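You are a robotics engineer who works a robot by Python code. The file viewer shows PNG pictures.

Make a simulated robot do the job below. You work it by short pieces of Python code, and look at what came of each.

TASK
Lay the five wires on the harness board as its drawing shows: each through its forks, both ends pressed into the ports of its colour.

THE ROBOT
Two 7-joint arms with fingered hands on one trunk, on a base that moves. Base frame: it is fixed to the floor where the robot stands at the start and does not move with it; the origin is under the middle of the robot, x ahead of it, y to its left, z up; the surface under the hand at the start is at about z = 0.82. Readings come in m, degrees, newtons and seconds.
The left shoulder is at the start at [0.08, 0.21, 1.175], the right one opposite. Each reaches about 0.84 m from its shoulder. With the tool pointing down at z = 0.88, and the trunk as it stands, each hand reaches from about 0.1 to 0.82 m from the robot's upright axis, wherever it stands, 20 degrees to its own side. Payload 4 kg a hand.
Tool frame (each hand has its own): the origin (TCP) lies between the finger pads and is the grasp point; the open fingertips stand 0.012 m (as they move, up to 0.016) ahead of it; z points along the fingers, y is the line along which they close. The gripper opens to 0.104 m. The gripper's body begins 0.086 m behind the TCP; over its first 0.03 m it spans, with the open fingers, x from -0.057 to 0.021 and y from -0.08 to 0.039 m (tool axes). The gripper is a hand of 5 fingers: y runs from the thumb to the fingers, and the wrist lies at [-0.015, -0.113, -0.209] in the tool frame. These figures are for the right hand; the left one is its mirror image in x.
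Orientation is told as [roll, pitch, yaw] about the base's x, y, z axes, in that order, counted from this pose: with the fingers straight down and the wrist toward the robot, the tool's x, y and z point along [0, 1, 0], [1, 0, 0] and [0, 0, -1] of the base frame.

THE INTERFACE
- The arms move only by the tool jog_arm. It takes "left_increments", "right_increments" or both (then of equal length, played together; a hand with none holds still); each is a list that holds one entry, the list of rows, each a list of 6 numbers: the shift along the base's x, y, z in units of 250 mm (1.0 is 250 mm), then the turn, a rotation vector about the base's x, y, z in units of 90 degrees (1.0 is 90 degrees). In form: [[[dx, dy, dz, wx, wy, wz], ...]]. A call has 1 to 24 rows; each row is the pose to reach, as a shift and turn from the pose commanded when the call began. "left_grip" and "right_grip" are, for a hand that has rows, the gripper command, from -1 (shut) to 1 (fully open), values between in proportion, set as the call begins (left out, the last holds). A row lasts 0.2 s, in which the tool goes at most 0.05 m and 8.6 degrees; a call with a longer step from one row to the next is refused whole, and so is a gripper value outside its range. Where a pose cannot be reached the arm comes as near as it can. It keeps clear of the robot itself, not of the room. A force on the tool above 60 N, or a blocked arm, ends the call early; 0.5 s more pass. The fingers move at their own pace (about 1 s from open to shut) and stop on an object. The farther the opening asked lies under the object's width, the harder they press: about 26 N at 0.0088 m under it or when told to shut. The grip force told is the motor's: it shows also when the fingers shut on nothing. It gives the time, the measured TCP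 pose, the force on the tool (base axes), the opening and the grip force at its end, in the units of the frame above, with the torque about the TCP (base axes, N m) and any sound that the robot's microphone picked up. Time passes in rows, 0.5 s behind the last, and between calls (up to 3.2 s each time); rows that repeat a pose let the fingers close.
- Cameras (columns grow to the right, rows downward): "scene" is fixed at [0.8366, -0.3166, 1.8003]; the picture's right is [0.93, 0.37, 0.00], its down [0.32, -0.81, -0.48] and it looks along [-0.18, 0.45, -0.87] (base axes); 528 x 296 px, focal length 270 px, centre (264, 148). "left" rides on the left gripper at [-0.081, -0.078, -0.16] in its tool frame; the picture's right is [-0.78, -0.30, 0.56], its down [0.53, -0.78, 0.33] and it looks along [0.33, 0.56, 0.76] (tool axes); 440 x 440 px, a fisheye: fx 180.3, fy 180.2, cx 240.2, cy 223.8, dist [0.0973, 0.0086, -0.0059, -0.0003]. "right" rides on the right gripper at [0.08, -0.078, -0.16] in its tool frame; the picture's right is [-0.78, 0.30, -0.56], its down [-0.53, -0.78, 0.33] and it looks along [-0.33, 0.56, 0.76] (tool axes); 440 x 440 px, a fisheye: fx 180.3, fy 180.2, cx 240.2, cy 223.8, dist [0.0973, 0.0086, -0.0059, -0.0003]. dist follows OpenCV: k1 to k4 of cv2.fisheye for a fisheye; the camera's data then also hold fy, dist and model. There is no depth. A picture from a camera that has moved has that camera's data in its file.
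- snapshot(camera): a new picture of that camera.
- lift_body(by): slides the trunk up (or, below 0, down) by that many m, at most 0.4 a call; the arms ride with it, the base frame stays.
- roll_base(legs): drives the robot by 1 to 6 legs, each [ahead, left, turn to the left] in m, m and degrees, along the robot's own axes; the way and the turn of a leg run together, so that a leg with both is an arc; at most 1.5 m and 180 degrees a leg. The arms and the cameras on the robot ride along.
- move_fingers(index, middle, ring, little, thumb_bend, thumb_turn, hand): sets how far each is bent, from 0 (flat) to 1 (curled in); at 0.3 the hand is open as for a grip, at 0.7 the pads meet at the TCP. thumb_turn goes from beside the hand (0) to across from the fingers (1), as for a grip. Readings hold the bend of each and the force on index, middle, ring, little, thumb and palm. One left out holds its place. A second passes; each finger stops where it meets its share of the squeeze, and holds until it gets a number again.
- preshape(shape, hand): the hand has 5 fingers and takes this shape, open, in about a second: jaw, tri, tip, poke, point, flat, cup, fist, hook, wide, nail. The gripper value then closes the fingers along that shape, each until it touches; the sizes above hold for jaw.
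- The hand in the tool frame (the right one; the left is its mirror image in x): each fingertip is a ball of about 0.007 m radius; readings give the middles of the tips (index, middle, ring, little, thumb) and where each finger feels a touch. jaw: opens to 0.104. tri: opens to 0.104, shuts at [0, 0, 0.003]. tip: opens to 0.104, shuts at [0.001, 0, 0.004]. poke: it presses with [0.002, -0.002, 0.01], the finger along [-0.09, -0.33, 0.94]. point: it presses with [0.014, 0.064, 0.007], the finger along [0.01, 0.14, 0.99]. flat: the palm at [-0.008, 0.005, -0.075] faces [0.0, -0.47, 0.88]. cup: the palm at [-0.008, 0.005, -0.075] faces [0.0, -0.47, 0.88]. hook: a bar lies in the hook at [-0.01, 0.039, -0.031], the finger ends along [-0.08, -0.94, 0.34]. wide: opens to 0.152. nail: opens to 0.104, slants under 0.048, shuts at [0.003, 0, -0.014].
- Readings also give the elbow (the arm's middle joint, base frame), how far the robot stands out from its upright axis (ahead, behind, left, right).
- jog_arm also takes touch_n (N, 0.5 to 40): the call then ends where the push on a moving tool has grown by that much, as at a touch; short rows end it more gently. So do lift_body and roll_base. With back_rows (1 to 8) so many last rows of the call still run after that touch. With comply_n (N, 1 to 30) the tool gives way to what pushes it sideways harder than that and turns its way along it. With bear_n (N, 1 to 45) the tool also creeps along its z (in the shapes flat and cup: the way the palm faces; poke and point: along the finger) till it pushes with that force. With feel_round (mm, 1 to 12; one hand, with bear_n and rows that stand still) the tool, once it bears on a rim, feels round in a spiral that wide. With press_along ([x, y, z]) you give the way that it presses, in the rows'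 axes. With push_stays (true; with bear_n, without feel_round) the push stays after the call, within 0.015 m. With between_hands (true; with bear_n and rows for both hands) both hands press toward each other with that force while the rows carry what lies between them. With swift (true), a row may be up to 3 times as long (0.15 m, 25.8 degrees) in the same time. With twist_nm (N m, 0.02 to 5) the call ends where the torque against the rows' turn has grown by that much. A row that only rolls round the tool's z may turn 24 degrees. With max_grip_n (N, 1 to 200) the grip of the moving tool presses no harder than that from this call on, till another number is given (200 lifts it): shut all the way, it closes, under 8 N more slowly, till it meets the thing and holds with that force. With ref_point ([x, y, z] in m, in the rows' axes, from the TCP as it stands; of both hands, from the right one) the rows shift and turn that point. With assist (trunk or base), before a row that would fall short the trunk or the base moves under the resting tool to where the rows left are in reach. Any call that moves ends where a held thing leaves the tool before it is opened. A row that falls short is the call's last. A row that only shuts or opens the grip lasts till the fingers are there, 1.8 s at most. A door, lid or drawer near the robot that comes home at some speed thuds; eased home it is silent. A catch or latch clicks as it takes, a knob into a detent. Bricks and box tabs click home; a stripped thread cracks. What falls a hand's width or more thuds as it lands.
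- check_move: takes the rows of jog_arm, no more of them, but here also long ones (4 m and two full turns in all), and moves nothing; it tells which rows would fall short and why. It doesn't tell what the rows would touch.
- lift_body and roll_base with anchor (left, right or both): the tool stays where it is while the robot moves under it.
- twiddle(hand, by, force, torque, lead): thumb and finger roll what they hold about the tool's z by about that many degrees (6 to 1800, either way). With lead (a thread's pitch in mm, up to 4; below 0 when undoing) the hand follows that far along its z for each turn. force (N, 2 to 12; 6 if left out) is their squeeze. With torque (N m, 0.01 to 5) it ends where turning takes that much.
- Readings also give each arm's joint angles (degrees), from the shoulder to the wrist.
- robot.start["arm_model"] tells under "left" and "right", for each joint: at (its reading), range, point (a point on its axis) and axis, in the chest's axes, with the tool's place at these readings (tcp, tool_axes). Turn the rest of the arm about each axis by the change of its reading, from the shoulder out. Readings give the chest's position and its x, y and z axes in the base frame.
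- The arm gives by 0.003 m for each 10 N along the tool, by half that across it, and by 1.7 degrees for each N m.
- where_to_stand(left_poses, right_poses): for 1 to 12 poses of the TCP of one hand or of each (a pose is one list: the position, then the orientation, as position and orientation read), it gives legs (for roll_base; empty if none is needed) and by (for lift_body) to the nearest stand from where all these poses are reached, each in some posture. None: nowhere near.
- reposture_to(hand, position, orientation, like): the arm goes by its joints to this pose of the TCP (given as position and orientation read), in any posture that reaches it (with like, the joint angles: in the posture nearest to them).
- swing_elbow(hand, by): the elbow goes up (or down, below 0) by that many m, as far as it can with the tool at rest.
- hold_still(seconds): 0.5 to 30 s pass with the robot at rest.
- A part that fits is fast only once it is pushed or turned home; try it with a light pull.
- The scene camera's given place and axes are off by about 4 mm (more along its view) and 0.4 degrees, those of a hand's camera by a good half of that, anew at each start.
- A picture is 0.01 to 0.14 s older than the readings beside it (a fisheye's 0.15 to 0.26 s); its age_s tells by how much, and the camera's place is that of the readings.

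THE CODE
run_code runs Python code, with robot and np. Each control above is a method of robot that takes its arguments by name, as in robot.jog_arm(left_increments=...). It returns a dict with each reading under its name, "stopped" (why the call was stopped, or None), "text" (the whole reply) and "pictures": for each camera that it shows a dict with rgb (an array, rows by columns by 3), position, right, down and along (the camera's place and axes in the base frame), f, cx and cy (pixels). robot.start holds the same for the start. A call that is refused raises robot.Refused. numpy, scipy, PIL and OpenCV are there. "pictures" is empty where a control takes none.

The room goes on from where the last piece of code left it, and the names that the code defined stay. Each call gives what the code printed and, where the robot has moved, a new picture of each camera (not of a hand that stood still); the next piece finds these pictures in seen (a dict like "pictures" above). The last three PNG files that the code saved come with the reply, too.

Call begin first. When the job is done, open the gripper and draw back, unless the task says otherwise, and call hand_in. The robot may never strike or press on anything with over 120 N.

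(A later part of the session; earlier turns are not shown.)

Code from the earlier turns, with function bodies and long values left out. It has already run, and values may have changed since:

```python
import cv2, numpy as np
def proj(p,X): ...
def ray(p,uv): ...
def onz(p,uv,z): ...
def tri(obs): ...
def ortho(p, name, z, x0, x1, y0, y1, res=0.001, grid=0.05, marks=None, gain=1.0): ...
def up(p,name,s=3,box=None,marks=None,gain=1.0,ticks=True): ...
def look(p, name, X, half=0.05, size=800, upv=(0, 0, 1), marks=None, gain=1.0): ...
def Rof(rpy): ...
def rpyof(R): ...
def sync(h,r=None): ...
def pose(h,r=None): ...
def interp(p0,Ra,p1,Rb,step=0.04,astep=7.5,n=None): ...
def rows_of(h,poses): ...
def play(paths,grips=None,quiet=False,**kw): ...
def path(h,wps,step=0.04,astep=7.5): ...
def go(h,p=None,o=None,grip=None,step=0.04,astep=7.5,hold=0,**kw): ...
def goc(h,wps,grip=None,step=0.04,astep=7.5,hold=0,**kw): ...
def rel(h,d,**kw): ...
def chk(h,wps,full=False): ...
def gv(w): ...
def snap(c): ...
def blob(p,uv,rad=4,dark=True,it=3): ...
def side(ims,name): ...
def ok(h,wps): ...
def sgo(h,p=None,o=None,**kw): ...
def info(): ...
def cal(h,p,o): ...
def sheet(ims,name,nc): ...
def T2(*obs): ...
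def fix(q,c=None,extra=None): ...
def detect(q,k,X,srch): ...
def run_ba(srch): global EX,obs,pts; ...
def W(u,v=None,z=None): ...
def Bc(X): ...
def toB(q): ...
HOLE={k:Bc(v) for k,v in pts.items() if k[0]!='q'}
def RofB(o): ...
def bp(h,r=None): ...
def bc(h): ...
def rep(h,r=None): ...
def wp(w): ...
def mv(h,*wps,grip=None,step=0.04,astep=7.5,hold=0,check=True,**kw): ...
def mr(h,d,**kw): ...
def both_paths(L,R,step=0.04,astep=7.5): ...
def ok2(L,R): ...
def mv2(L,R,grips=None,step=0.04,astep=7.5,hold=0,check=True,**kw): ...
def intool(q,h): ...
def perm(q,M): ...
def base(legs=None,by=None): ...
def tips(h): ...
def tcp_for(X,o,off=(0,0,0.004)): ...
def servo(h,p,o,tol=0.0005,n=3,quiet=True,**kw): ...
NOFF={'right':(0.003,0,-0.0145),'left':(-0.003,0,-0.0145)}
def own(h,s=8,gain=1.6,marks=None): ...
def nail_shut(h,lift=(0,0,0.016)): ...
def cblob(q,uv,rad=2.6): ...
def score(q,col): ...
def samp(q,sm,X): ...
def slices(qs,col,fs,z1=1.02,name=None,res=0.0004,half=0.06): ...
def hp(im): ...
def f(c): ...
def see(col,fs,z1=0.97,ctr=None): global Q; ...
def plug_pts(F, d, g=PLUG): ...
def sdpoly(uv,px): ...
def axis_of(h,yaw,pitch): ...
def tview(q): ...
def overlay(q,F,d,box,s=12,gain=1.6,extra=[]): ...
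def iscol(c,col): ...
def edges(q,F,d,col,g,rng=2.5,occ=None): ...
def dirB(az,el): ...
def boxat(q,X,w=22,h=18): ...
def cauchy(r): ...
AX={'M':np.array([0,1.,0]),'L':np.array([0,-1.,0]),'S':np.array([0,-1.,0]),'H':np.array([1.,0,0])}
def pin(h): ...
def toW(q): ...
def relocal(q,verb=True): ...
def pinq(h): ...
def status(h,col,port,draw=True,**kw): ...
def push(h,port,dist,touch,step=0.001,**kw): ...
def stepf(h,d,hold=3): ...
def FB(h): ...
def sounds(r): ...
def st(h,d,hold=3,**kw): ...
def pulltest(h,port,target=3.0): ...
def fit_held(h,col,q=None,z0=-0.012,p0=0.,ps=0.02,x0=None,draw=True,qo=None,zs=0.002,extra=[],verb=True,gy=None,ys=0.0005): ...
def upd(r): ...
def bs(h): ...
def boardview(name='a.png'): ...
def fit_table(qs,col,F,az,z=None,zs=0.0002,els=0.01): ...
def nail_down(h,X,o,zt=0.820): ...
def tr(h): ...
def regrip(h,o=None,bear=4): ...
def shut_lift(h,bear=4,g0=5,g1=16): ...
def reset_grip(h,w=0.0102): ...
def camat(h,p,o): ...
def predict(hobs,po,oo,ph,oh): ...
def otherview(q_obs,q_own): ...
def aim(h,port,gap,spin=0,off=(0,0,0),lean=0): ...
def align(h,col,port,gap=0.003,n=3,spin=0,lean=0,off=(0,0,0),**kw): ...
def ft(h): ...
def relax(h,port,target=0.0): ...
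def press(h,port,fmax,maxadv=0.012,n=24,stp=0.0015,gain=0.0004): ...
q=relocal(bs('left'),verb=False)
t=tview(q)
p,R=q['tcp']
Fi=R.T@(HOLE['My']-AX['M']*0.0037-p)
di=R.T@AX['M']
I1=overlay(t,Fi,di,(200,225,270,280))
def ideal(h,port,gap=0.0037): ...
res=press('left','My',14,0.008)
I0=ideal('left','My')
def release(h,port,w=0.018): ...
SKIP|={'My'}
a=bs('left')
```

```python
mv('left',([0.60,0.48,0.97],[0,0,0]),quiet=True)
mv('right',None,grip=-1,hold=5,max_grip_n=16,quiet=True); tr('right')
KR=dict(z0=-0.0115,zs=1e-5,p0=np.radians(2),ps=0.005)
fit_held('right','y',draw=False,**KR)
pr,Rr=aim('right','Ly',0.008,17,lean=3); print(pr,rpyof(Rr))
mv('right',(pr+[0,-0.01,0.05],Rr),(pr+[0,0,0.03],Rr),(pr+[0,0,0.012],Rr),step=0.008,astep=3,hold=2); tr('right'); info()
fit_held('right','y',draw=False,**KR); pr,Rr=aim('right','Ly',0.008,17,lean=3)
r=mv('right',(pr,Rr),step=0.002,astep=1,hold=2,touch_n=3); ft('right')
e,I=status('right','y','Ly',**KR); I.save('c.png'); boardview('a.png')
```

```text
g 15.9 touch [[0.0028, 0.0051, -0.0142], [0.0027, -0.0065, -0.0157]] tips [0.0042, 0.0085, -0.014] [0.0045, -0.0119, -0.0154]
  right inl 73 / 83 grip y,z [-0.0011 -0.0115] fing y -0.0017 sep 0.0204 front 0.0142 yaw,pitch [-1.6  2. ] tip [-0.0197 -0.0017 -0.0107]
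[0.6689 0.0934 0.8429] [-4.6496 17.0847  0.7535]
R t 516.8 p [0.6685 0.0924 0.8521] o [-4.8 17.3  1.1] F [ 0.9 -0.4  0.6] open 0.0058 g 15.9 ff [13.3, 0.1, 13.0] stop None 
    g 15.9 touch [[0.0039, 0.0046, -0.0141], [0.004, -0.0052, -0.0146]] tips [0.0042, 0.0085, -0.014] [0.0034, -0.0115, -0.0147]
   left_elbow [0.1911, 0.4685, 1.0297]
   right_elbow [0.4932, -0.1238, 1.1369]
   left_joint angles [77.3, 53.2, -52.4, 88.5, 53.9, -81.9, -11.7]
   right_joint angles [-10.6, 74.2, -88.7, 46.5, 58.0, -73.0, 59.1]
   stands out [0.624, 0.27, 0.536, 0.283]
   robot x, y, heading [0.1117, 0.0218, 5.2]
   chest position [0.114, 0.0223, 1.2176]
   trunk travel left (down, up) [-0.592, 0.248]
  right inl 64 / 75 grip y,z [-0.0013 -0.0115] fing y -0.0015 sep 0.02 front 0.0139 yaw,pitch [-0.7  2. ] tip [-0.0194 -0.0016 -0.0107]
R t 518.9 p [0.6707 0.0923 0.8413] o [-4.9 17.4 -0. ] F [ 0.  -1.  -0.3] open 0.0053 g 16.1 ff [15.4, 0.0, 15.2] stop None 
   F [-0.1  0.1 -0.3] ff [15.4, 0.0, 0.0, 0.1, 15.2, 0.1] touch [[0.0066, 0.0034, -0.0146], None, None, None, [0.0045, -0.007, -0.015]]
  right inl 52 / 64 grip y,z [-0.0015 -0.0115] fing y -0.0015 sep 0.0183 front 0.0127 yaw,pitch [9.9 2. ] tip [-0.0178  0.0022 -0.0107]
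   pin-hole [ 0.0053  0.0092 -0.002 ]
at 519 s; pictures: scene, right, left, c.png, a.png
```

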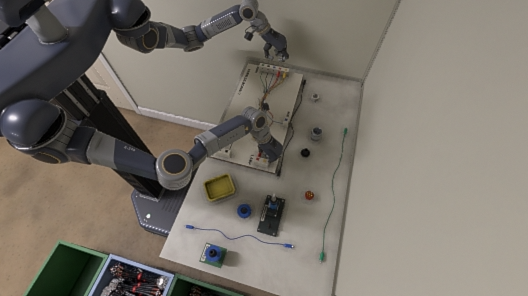

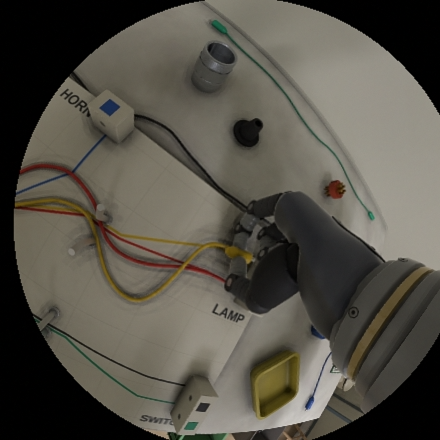

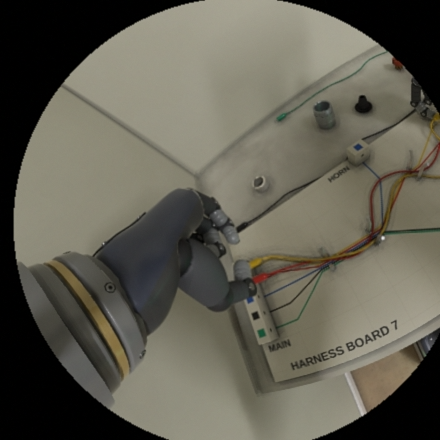

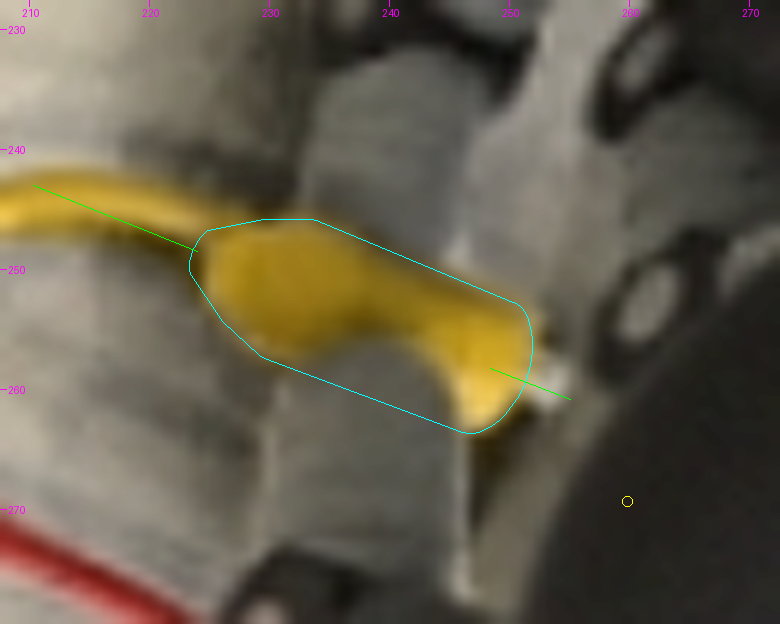

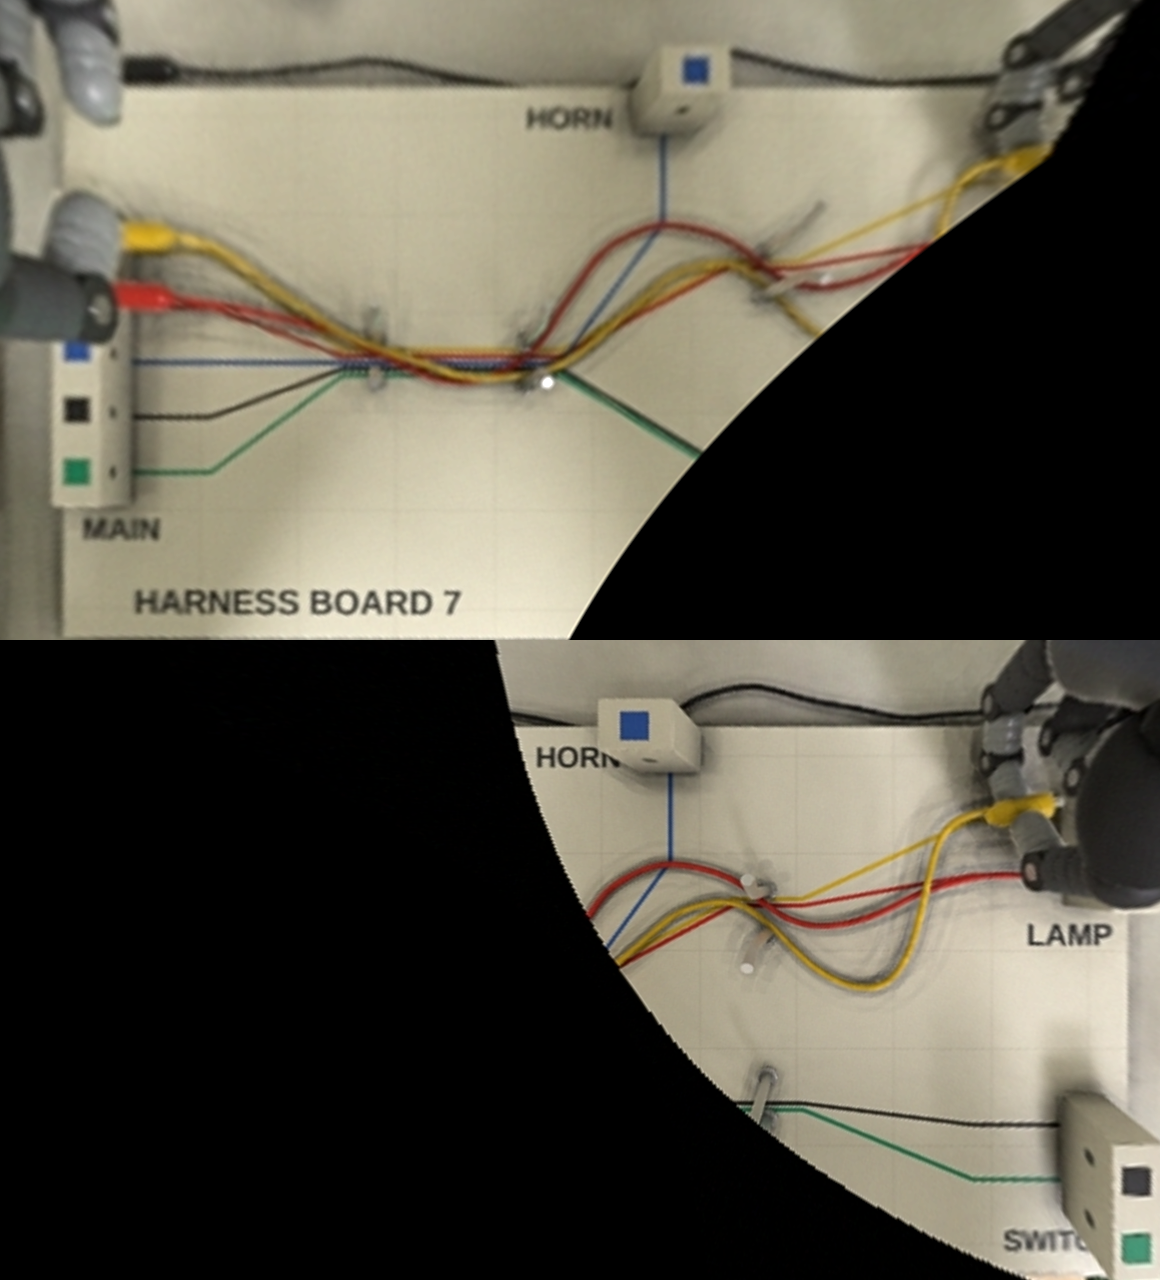

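```python
mv('right',None,grip=-1,hold=8,max_grip_n=11,quiet=True); tr('right')
for i in range(3):
    upd(robot.hold_still(seconds=1.0)); fit_held('right','y',draw=False,**KR)
KR=dict(z0=-0.012,zs=1e-5,p0=np.radians(2),ps=0.005)
I1=align('right','y','Ly',gap=0.004,n=4,spin=17,lean=3,**KR); ft('right'); I1.save('a.png'); rep('right')
```

```text
g 11.5 touch [[0.0045, 0.0053, -0.0134], [0.004, -0.0073, -0.0148]] tips [0.0046, 0.0092, -0.0143] [0.0053, -0.0118, -0.0149]
  right inl 50 / 59 grip y,z [-0.0015 -0.0115] fing y -0.0013 sep 0.021 front 0.0134 yaw,pitch [-7.4  2. ] tip [-0.0187 -0.0044 -0.0107]
  right inl 49 / 58 grip y,z [-0.0015 -0.0115] fing y -0.0013 sep 0.021 front 0.0133 yaw,pitch [-7.5  2. ] tip [-0.0186 -0.0045 -0.0107]
  right inl 57 / 61 grip y,z [-0.0016 -0.0115] fing y -0.0017 sep 0.0211 front 0.0137 yaw,pitch [2. 2.] tip [-0.0192 -0.0009 -0.0107]
  right inl 56 / 63 grip y,z [-0.0019 -0.012 ] fing y -0.0017 sep 0.0211 front 0.0135 yaw,pitch [1.7 2. ] tip [-0.019  -0.0012 -0.0112]
   pin-hole [ 0.0023  0.0082 -0.0004]
  right inl 57 / 65 grip y,z [-0.0018 -0.012 ] fing y -0.0017 sep 0.0211 front 0.0139 yaw,pitch [2.9 2. ] tip [-0.0194 -0.0007 -0.0112]
   pin-hole [ 0.0003  0.0022 -0.0006]
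  right inl 57 / 66 grip y,z [-0.0018 -0.012 ] fing y -0.0017 sep 0.0211 front 0.0138 yaw,pitch [2.8 2. ] tip [-0.0193 -0.0007 -0.0112]
   pin-hole [-0.0003  0.0049  0.0001]
   F [-0.4 -0.5  0.2] ff [10.6, 0.0, 0.0, 0.1, 10.3, 0.0] touch [[0.004, 0.0054, -0.0132], None, None, None, [0.0033, -0.0062, -0.0144]]
R t 526.1 p [0.6684 0.0892 0.8415] o [-5.7 16.9 -2.8] F [ 1.2 -0.5  0.6] open 0.0058 g 10.3 ff [10.6, 0.0, 10.3] stop None
at 526 s; pictures: scene, right, a.png
```

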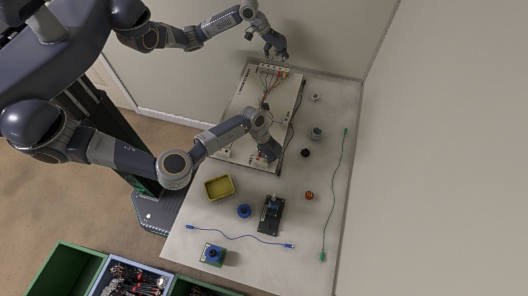

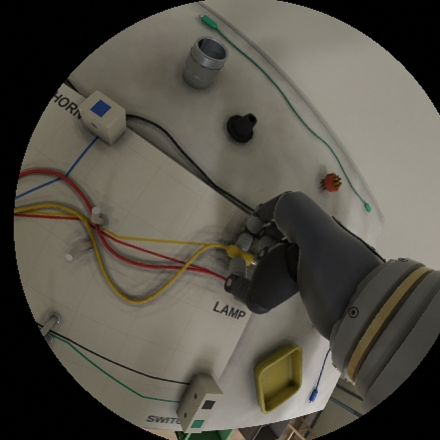

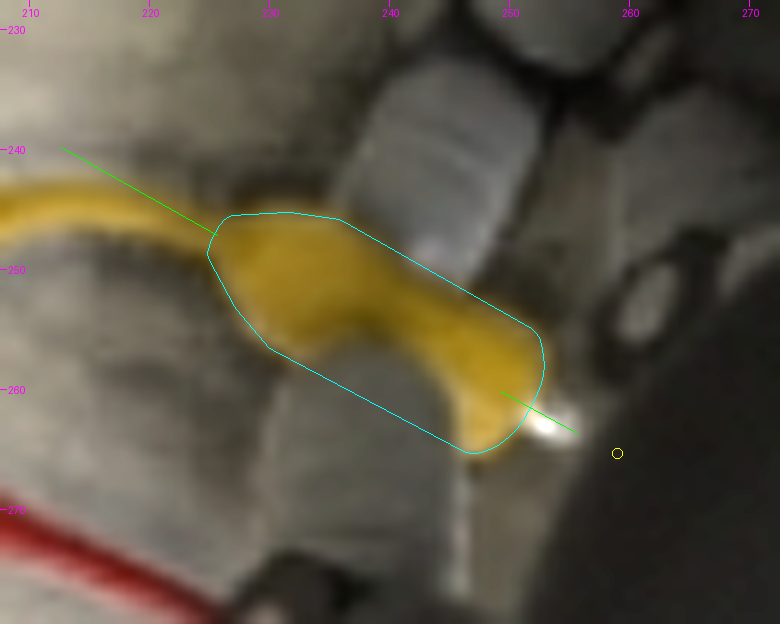

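```python
r=push('right','Ly',0.012,3); ft('right')
e,I1=status('right','y','Ly',**KR)
print(press('right','Ly',6,0.006)); ft('right')
e,I2=status('right','y','Ly',**KR); side([I1,I2],'a.png')
```

```text
R t 528.8 p [0.6693 0.0827 0.8433] o [-5.7 16.9 -2.8] F [ 0.2  1.4 -0.7] open 0.006 g 11.0 ff [11.1, 0.0, 10.1] stop stopped in row 11 (right hand): the force on the tool changed by as much as was asked; the commanded pose now lies on the row's line, as far along as the tool got 
   F [ 0.2  1.4 -0.7] ff [11.1, 0.0, 0.0, 0.0, 10.1, 0.1] touch [[0.004, 0.005, -0.0132], None, None, None, [0.0044, -0.0056, -0.0144]]
  right inl 49 / 71 grip y,z [-0.0016 -0.012 ] fing y -0.0013 sep 0.0205 front 0.0136 yaw,pitch [2.5 2. ] tip [-0.019  -0.0006 -0.0112]
   pin-hole [-0.     -0.002   0.0008]
   p [0.6691 0.0828 0.8417] F [0.6 2.5 0.4] open 0.0061 [] 
   p [0.6695 0.0804 0.8432] F [ 1.3  3.8 -0.2] open 0.006 [] 
   p [0.6695 0.0801 0.8435] F [ 1.2  4.8 -0.6] open 0.006 [] 
   p [0.6686 0.0808 0.8414] F [ 1.   6.3 -0.3] open 0.0061 [] 
force
   F [ 1.   6.3 -0.3] ff [11.5, 0.1, 0.0, 0.0, 10.1, 0.1] touch [[0.0043, 0.0052, -0.0143], None, None, None, [0.0053, -0.0065, -0.0153]]
  right inl 55 / 63 grip y,z [-0.0015 -0.012 ] fing y -0.0017 sep 0.0213 front 0.0127 yaw,pitch [1.5 2. ] tip [-0.0182 -0.001  -0.0112]
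   pin-hole [ 0.0006 -0.0038  0.0001]
at 532 s; pictures: scene, right, a.png
```

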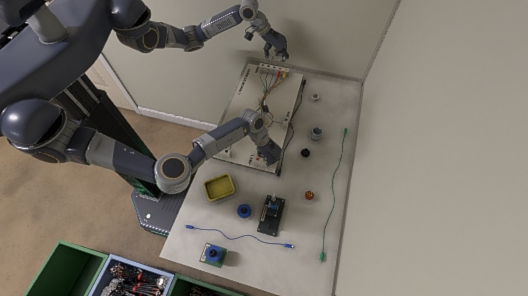

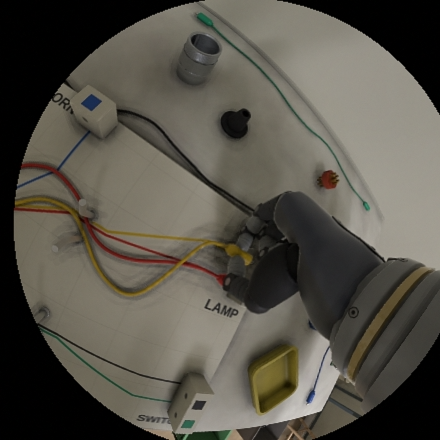

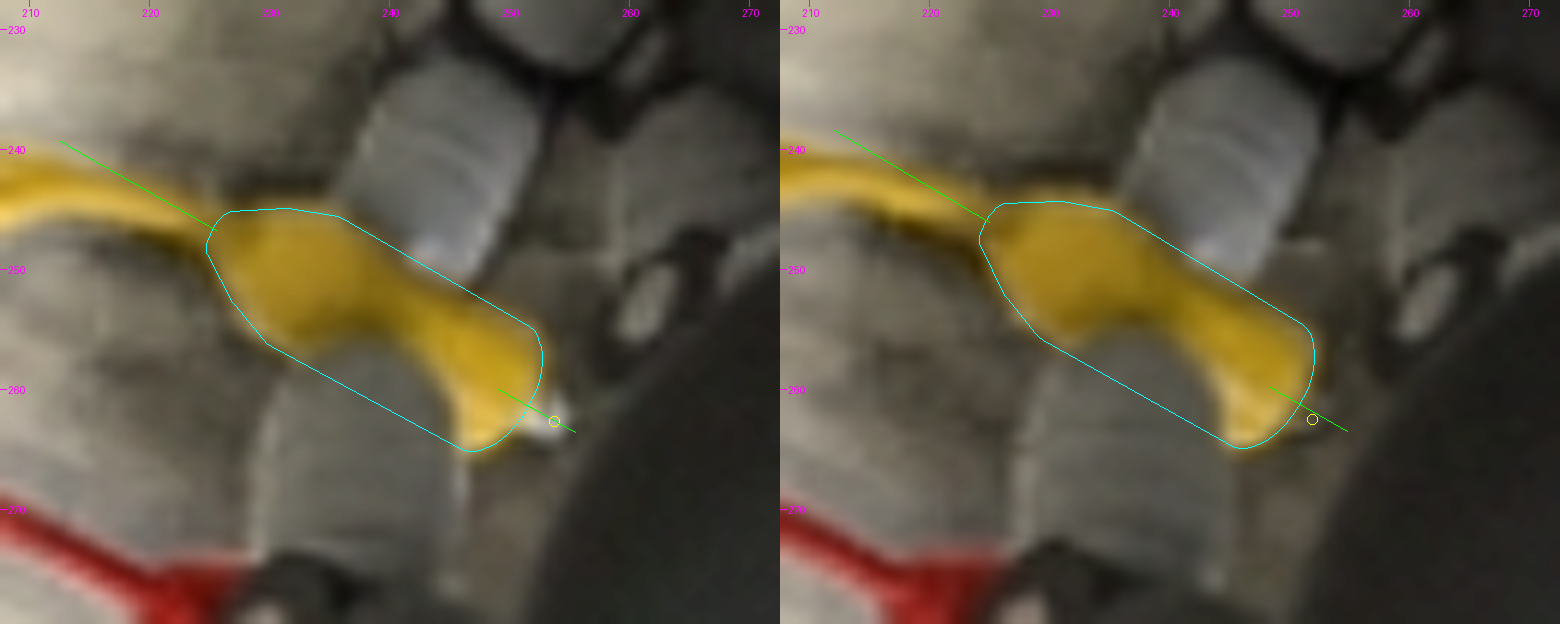

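```python
import inspect
print(KR)
e,I=status('right','y','Ly',**KR); I.save('a.png') if hasattr(I,'save') else None
ft('right')
q=bs('right'); look(q,'b.png',HOLE['Ly'],0.05,800,gain=1.3)
```

```text
{'z0': -0.012, 'zs': 1e-05, 'p0': np.float64(0.03490658503988659), 'ps': 0.005}
  right inl 57 / 65 grip y,z [-0.0016 -0.012 ] fing y -0.0017 sep 0.0213 front 0.0127 yaw,pitch [1.2 2. ] tip [-0.0182 -0.0011 -0.0112]
   pin-hole [ 0.0005 -0.0038  0.0002]
   F [ 1.   6.3 -0.3] ff [11.5, 0.1, 0.0, 0.0, 10.1, 0.1] touch [[0.0043, 0.0052, -0.0143], None, None, None, [0.0053, -0.0065, -0.0153]]
at 532 s; pictures: a.png, b.png
```

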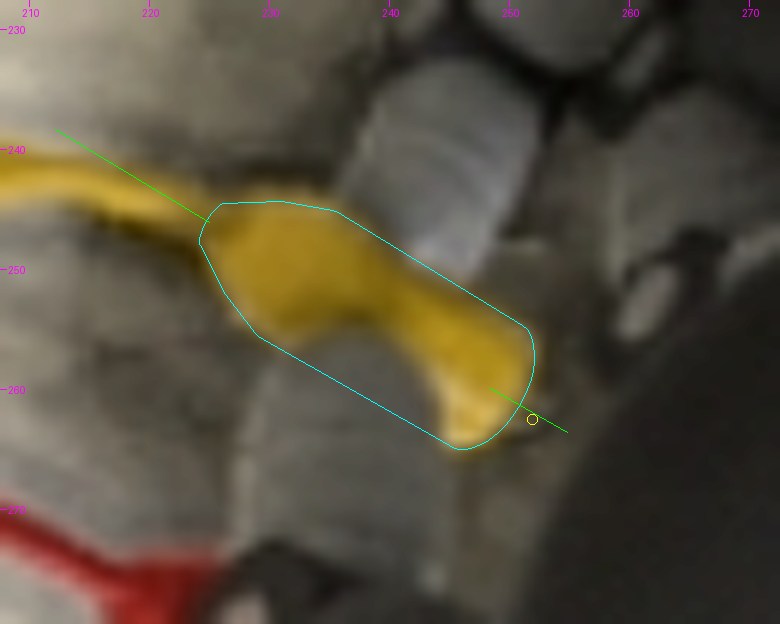

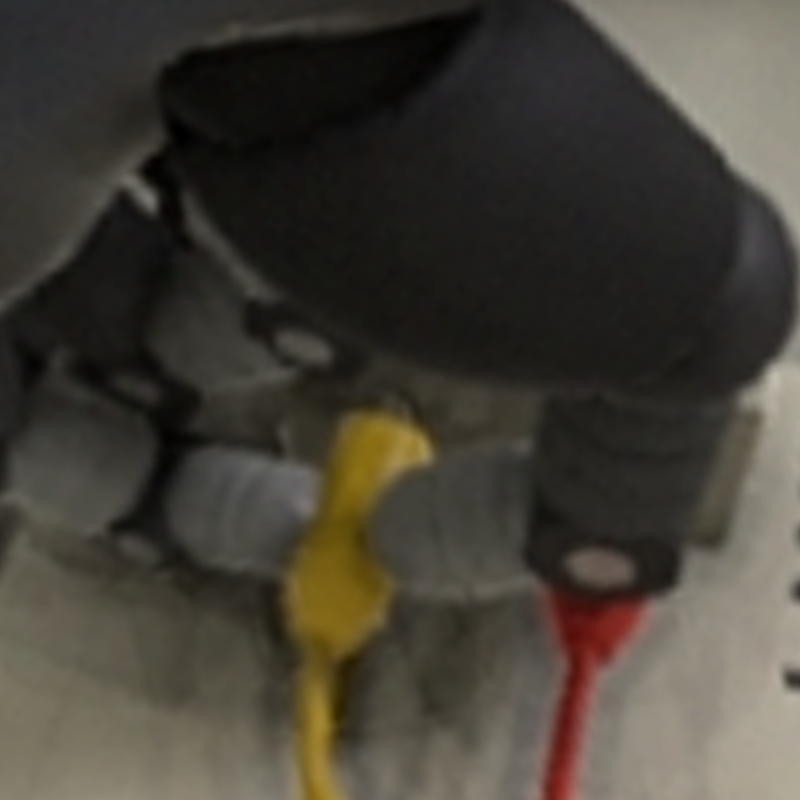

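```python
print(press('right','Ly',8.8,0.005,stp=0.001))
e,I=status('right','y','Ly',**KR); I.save('a.png'); ft('right')
```

```text
p [0.6687 0.0806 0.8412] F [ 1.2  7.  -0. ] open 0.0061 [] 
   p [0.6693 0.079  0.8417] F [0.8 7.7 0.4] open 0.0061 [] 
   p [0.6692 0.0792 0.8423] F [2.2 9.8 0.5] open 0.006 [] 
force
  right inl 49 / 57 grip y,z [-0.0016 -0.012 ] fing y -0.0017 sep 0.0213 front 0.0114 yaw,pitch [-1.2  2. ] tip [-0.0169 -0.002  -0.0113]
   pin-hole [-0.0003 -0.0039  0.0007]
   F [2.2 9.8 0.5] ff [11.5, 1.5, 0.1, 0.1, 10.4, 0.1] touch [[0.0036, 0.0046, -0.0138], [-0.0138, 0.0114, -0.0282], None, None, [0.0054, -0.0076, -0.0147]]
at 535 s; pictures: scene, a.png
```

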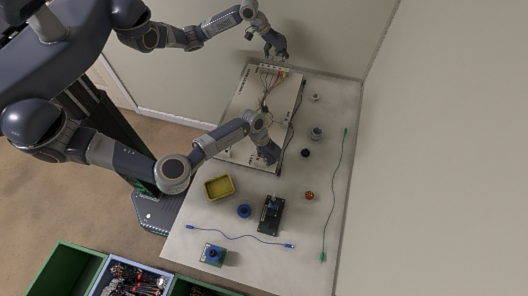

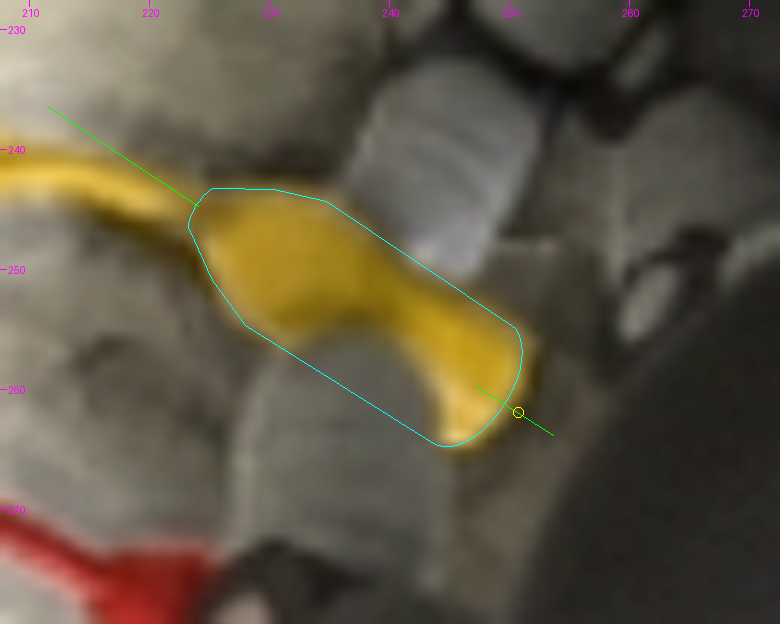

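```python
relax('right','Ly',0)
e,I=status('right','y','Ly',**KR); I.save('a.png'); ft('right'); print(bp('right')[0], bc('right')[0])
q=bs('right'); look(q,'b.png',HOLE['Ly'],0.03,800,gain=1.3)
```

```text
p [0.6695 0.0788 0.842 ] F [0.1 4.6 0.1] open 0.006 [] 
   p [0.6694 0.0794 0.8416] F [-0.8  1.4 -0.2] open 0.0061 [] 
   p [0.6696 0.0797 0.8411] F [-1.4 -0.1  1. ] open 0.0061 [] 
  right inl 56 / 61 grip y,z [-0.0019 -0.012 ] fing y -0.0016 sep 0.0209 front 0.0137 yaw,pitch [0.6 2. ] tip [-0.0192 -0.0016 -0.0112]
   pin-hole [ 0.0003 -0.0049  0.0001]
   F [-1.4 -0.1  1. ] ff [9.5, 0.0, 0.0, 0.0, 11.0, 0.0] touch [[0.0043, 0.004, -0.0142], None, None, None, [0.0041, -0.0072, -0.0143]]
[0.6696 0.0797 0.8411] [0.671  0.0804 0.8431]
at 538 s; pictures: scene, a.png, b.png
```

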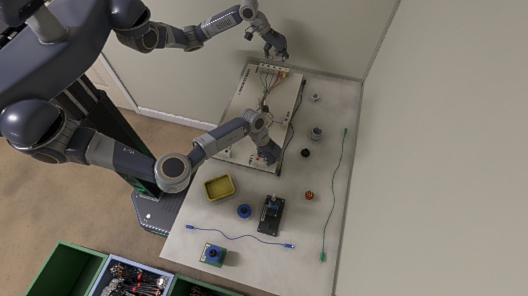

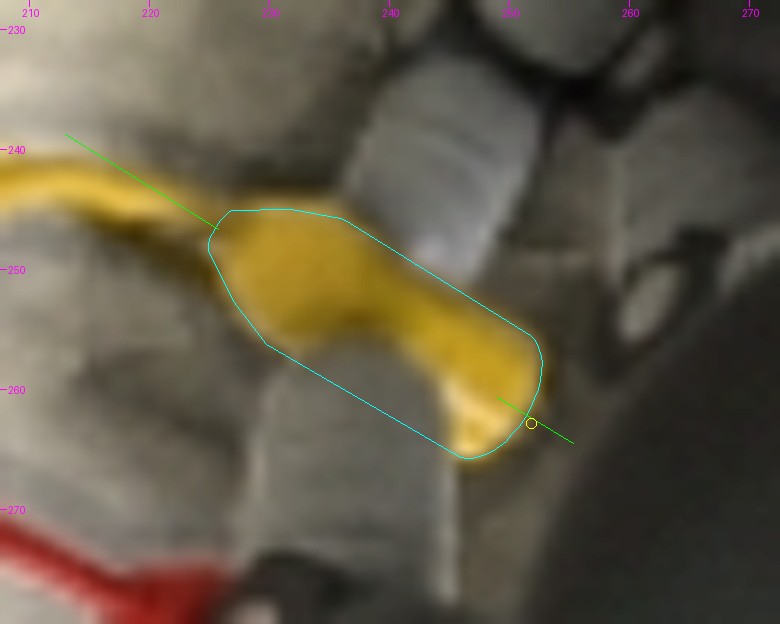

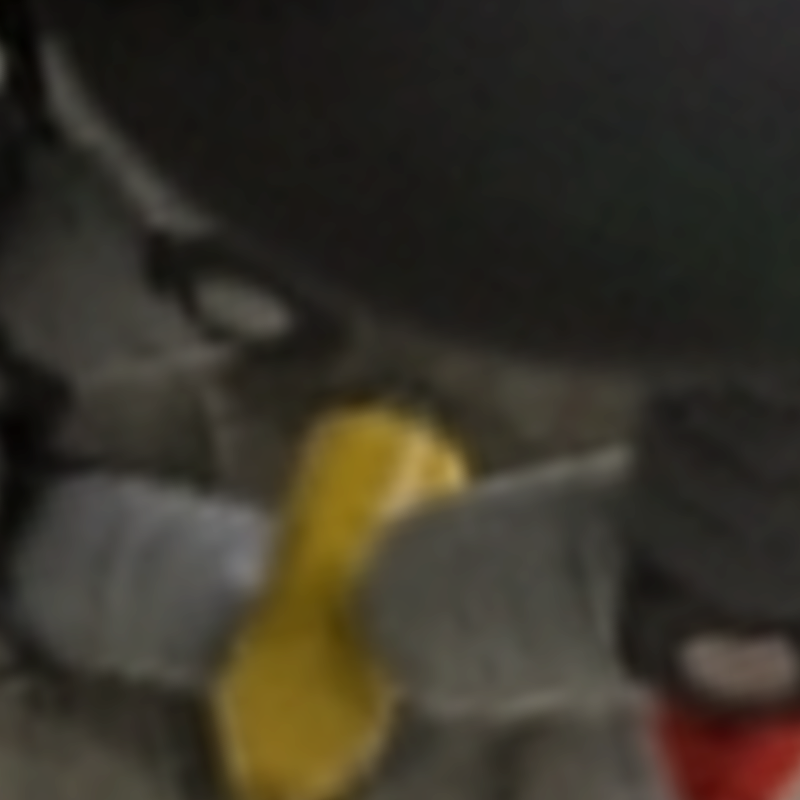

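```python
h='right'
mv(h,None,grip=gv(0.0145),hold=5,quiet=True); ft(h); tr(h)
I1=ideal(h,'Ly',0.004)
r=mr(h,[0,0.0155,0],step=0.003,hold=2,touch_n=3,check=False); ft(h)
I2=ideal(h,'Ly',0.004); side([I1,I2],'a.png'); tr(h)
```

```text
F [ 0.3 -0.2  0.8] ff [0.0, 0.1, 0.0, 0.0, 0.9, 0.0] touch [None, None, None, None, [0.0027, -0.0287, -0.0097]]
    g 0.1 touch [None, [0.0027, -0.0287, -0.0097]] tips [0.0042, 0.0118, -0.0133] [0.0039, -0.0158, -0.0156]
   ideal front [-0.0104 -0.0029 -0.0113] rear [ 0.019  -0.0042 -0.0138]
R t 541.8 p [0.6696 0.0958 0.8418] o [-5.6 16.8 -2.8] F [ 0.7 -0.8 -0.1] open 0.0146 g 0.0 ff [0.1, 0.0, 0.1] stop None 
   F [-0.1 -0.2  0. ] ff [0.1, 0.0, 0.0, 0.0, 0.1, 0.0] touch None
   ideal front [-0.0261 -0.0017 -0.0102] rear [ 0.0033 -0.003  -0.0127]
    g 0.0 touch [None, None] tips [0.0028, 0.0147, -0.0139] [0.003, -0.0148, -0.0148]
at 542 s; pictures: scene, right, a.png
```

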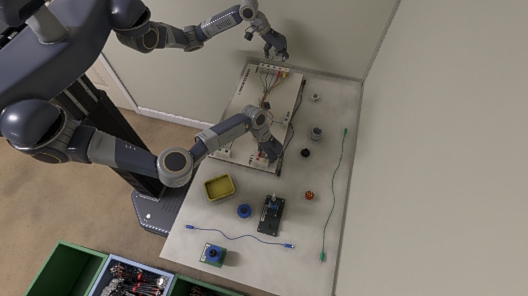

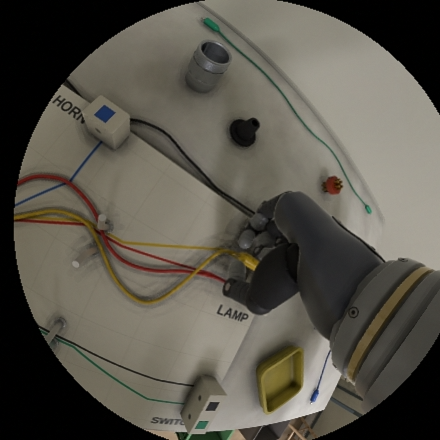

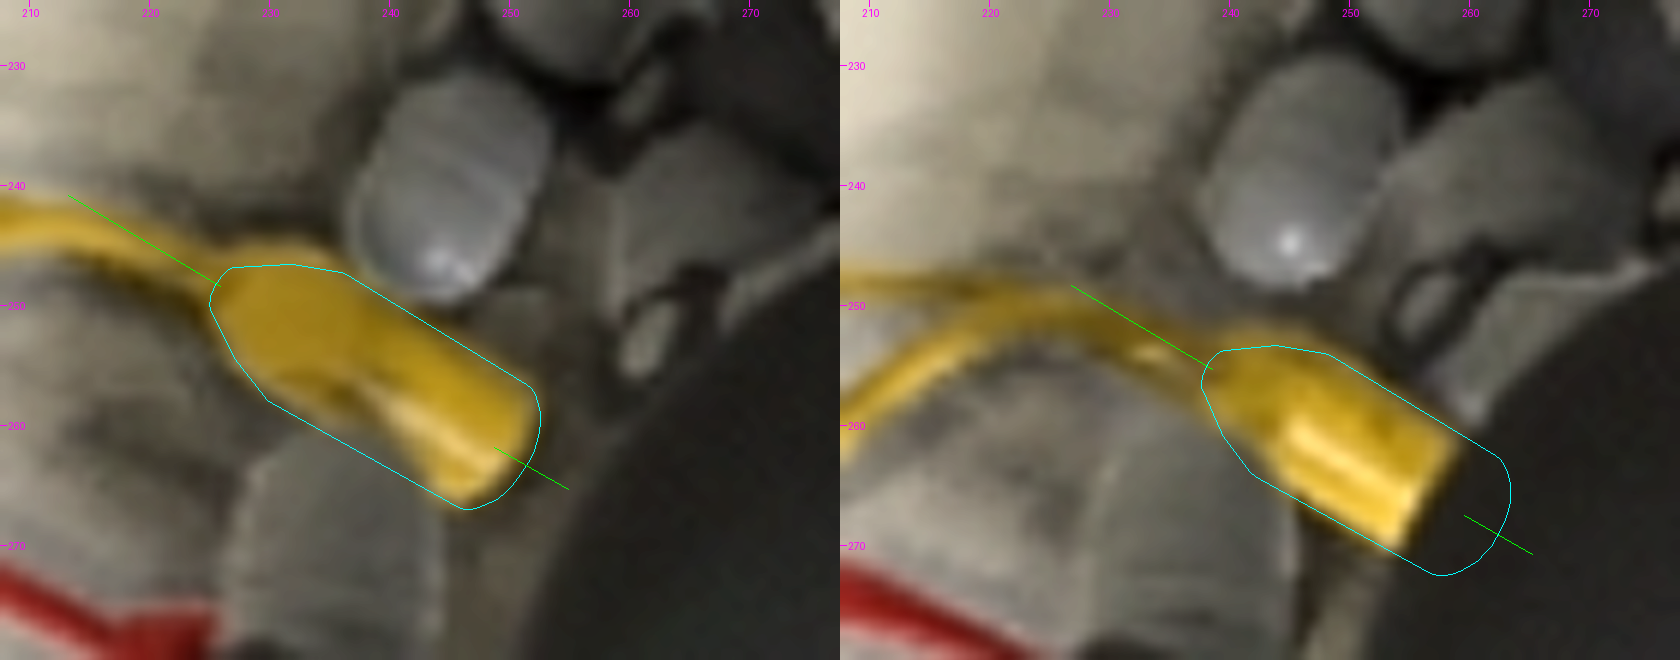

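```python
R=bc(h)[1]
r=mr(h,R@np.array([0,-0.0015,0.0008]),step=0.003,hold=2,check=False,quiet=True); ft(h)
for g in (6,14,22):
    mv(h,None,grip=-1,hold=5,max_grip_n=g,quiet=True); tr(h); ft(h)
ideal(h,'Ly',0.004).save('a.png')
```

```text
F [-0.2  0.3 -0.2] ff [0.0, 0.0, 0.1, 0.0, 0.0, 0.0] touch None
    g 6.0 touch [[0.0012, 0.0027, -0.0142], [0.0004, -0.0049, -0.0156]] tips [0.0038, 0.0065, -0.0138] [0.0026, -0.0109, -0.0158]
   F [-0.   0.6 -0.2] ff [4.6, 0.0, 0.0, 0.0, 4.6, 0.0] touch [[0.0012, 0.0027, -0.0142], None, None, None, [0.0004, -0.0049, -0.0156]]
    g 14.0 touch [[0.0032, 0.0016, -0.014], [0.0011, -0.005, -0.0144]] tips [0.0046, 0.006, -0.0134] [0.0031, -0.01, -0.0143]
   F [-0.3  1.4  0.1] ff [9.6, 0.0, 0.0, 0.0, 11.6, 0.1] touch [[0.0032, 0.0016, -0.014], None, None, None, [0.0011, -0.005, -0.0144]]
    g 22.1 touch [[0.0026, 0.0014, -0.0142], [0.0006, -0.006, -0.0155]] tips [0.0041, 0.0057, -0.0138] [0.0029, -0.009, -0.0168]
   F [-0.5  2.1  0. ] ff [16.0, 0.0, 0.0, 0.0, 16.5, 0.1] touch [[0.0026, 0.0014, -0.0142], None, None, None, [0.0006, -0.006, -0.0155]]
   ideal front [-0.027  -0.0003 -0.011 ] rear [ 0.0024 -0.0016 -0.0135]
at 548 s; pictures: scene, right, a.png
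```

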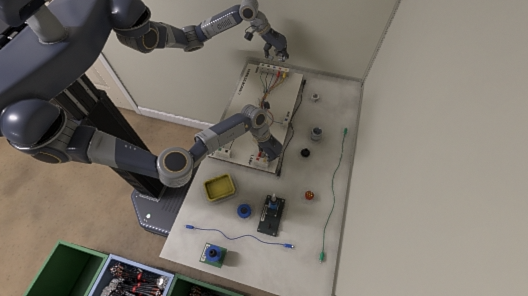

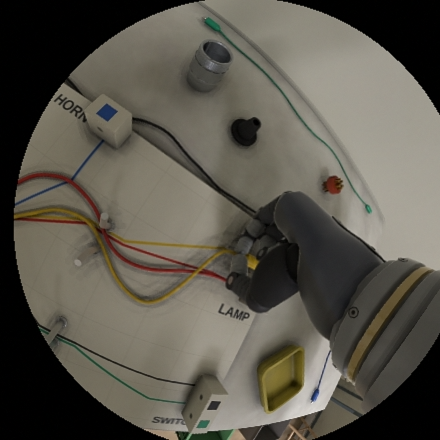

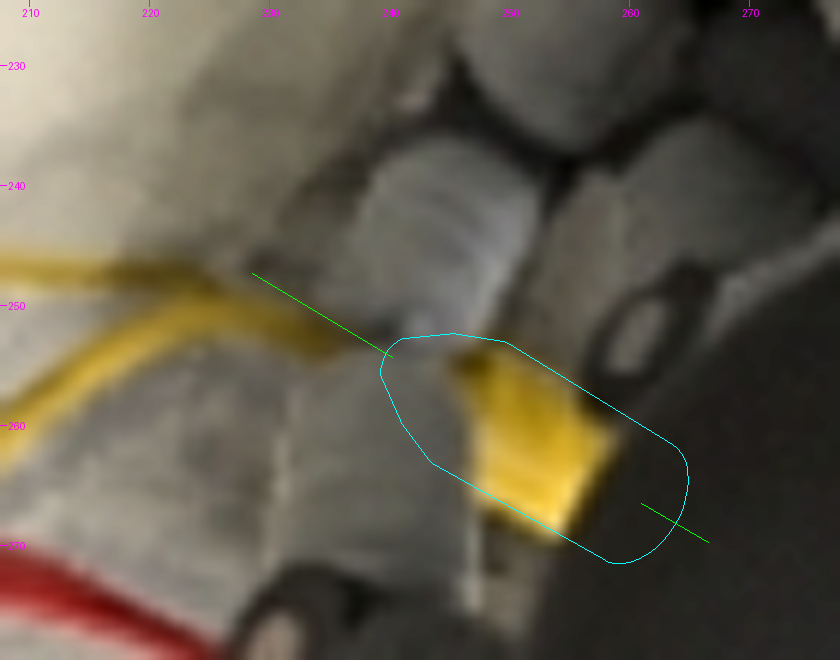

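```python
print(press(h,'Ly',19,0.008)); ft(h); tr(h)
ideal(h,'Ly',0.0).save('a.png')
```

```text
p [0.6676 0.0967 0.8408] F [-0.   5.6 -0.4] open 0.0006 [] 
   p [0.668  0.0956 0.8426] F [-0.1  7.2 -0. ] open 0.0004 [] 
   p [0.6676 0.0954 0.843 ] F [-0.1  9.  -0.2] open 0.0005 [] 
   p [0.668  0.0963 0.842 ] F [ 0.  11.2  0.2] open 0.0011 [] 
   p [0.668  0.0918 0.842 ] F [ 0.2 11.4 -0. ] open 0.0011 ['heard: snap'] 
snap
   F [ 0.2 11.4 -0. ] ff [20.6, 0.1, 0.0, 0.0, 18.1, 0.1] touch [[0.0019, 0.0017, -0.0139], None, None, None, [0.0008, -0.0051, -0.0153]]
    g 21.8 touch [[0.0019, 0.0017, -0.0139], [0.0008, -0.0051, -0.0153]] tips [0.0041, 0.0057, -0.0138] [0.0029, -0.009, -0.0168]
   ideal front [-0.0274  0.0006 -0.0106] rear [ 0.0019 -0.0006 -0.0131]
at 552 s; pictures: scene, right, a.png
```

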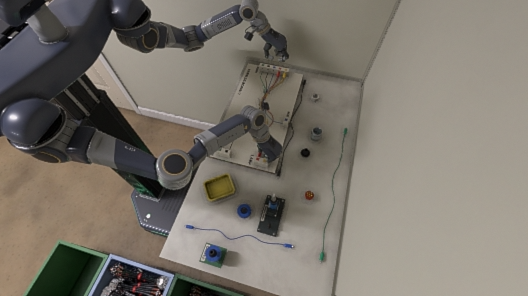

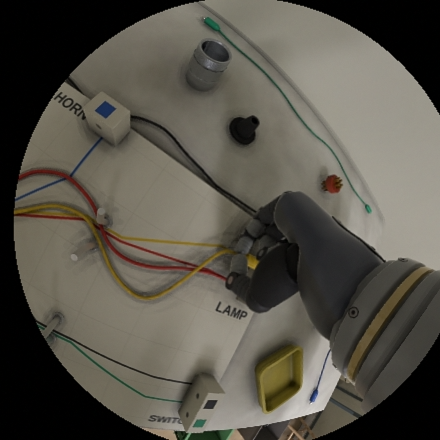

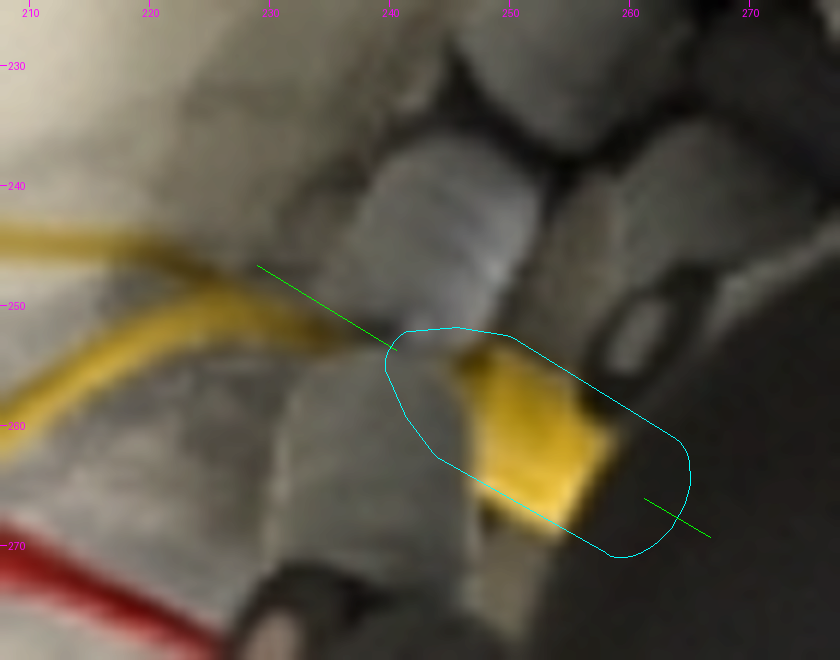

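```python
st(h,[0,-0.0012,0])
print('pull',pulltest(h,'Ly',3.0))
relax(h,'Ly',0)
release(h,'Ly',0.016)
SKIP.add('Ly')
mr(h,[0,0,0.05])
q=bs('right'); look(q,'a.png',HOLE['Ly']+[-0.014,0.01,0],0.05,800,gain=1.3)
```

```text
p [0.667  0.0922 0.8421] F [ 0.2  8.9 -0.2] open 0.0011 [] 
   p [0.6674 0.0926 0.8419] F [0.1 3.7 0. ] open 0.0011 [] 
   p [0.6674 0.0935 0.841 ] F [-1.  -2.3  0.4] open 0.0006 [] 
   p [0.6681 0.0956 0.8413] F [1.  2.7 0.9] open 0.0 [] 
pull 2.342065809502313
   p [0.6685 0.0955 0.841 ] F [0.2 1.8 1.6] open 0.0 [] 
   p [0.6687 0.0961 0.8417] F [ 0.7 -0.4  1.2] open 0.0 [] 
   F [ 0.2 -0.   0. ] ff [0.1, 0.0, 0.0, 0.0, 0.0, 0.0] touch None
R t 562.9 p [0.6809 0.0994 0.8846] o [-5.6 16.9 -2.8] F [ 0.3 -1.6  0.9] open 0.0164 g 0.0 ff [0.0, 0.1, 0.0] stop None 
R t 563.9 p [0.6815 0.0985 0.9346] o [-5.6 16.9 -2.8] F [-0.3 -1.6  0. ] open 0.0164 g 0.0 ff [0.0, 0.1, 0.0] stop None
at 564 s; pictures: scene, right, a.png
```

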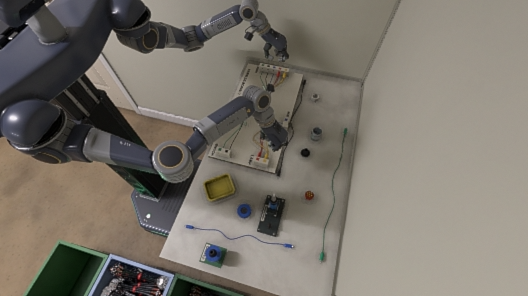

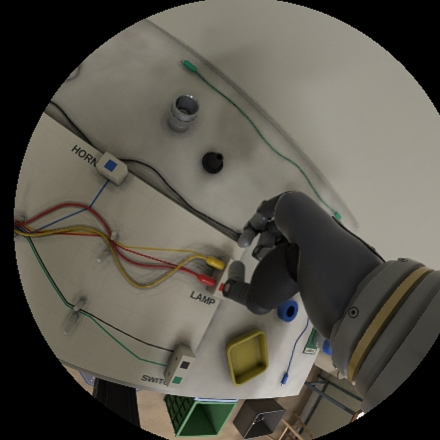

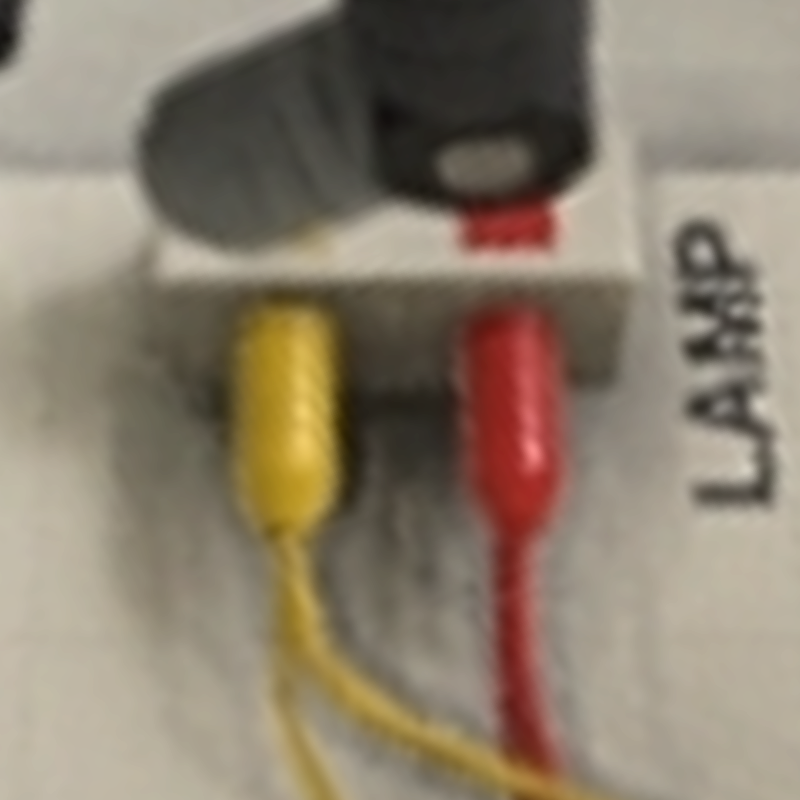

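```python
mv('right',([0.66,0.05,1.03],[0,0,0]))
print(NOFF)
q=bs('scene'); ortho(q,'a.png',0.826,0.40,1.0,-0.40,0.62,0.001,0.05,gain=1.3)
q=bs('right'); ortho(q,'b.png',0.84,0.42,0.76,0.0,0.6,0.0006,0.05,gain=1.3)
info()
```

```text
R t 565.1 p [0.6593 0.0503 1.029 ] o [ 0.3 -0.3 -0.1] F [ 0.4 -0.8  0.1] open 0.0164 g 0.0 ff [0.0, 0.0, 0.0] stop None 
{'right': (0.003, 0, -0.0145), 'left': (-0.003, 0, -0.0145)}
   left_elbow [0.1911, 0.4685, 1.031]
   right_elbow [0.5091, -0.2192, 1.2085]
   left_joint angles [77.4, 52.7, -52.7, 88.2, 53.6, -81.3, -12.1]
   right_joint angles [7.6, 87.5, -83.8, 83.4, 50.9, -85.6, 74.9]
   stands out [0.606, 0.27, 0.536, 0.328]
   robot x, y, heading [0.1117, 0.0218, 5.2]
   chest position [0.1147, 0.0223, 1.2219]
   trunk travel left (down, up) [-0.593, 0.247]
at 565 s; pictures: scene, right, a.png, b.png
```

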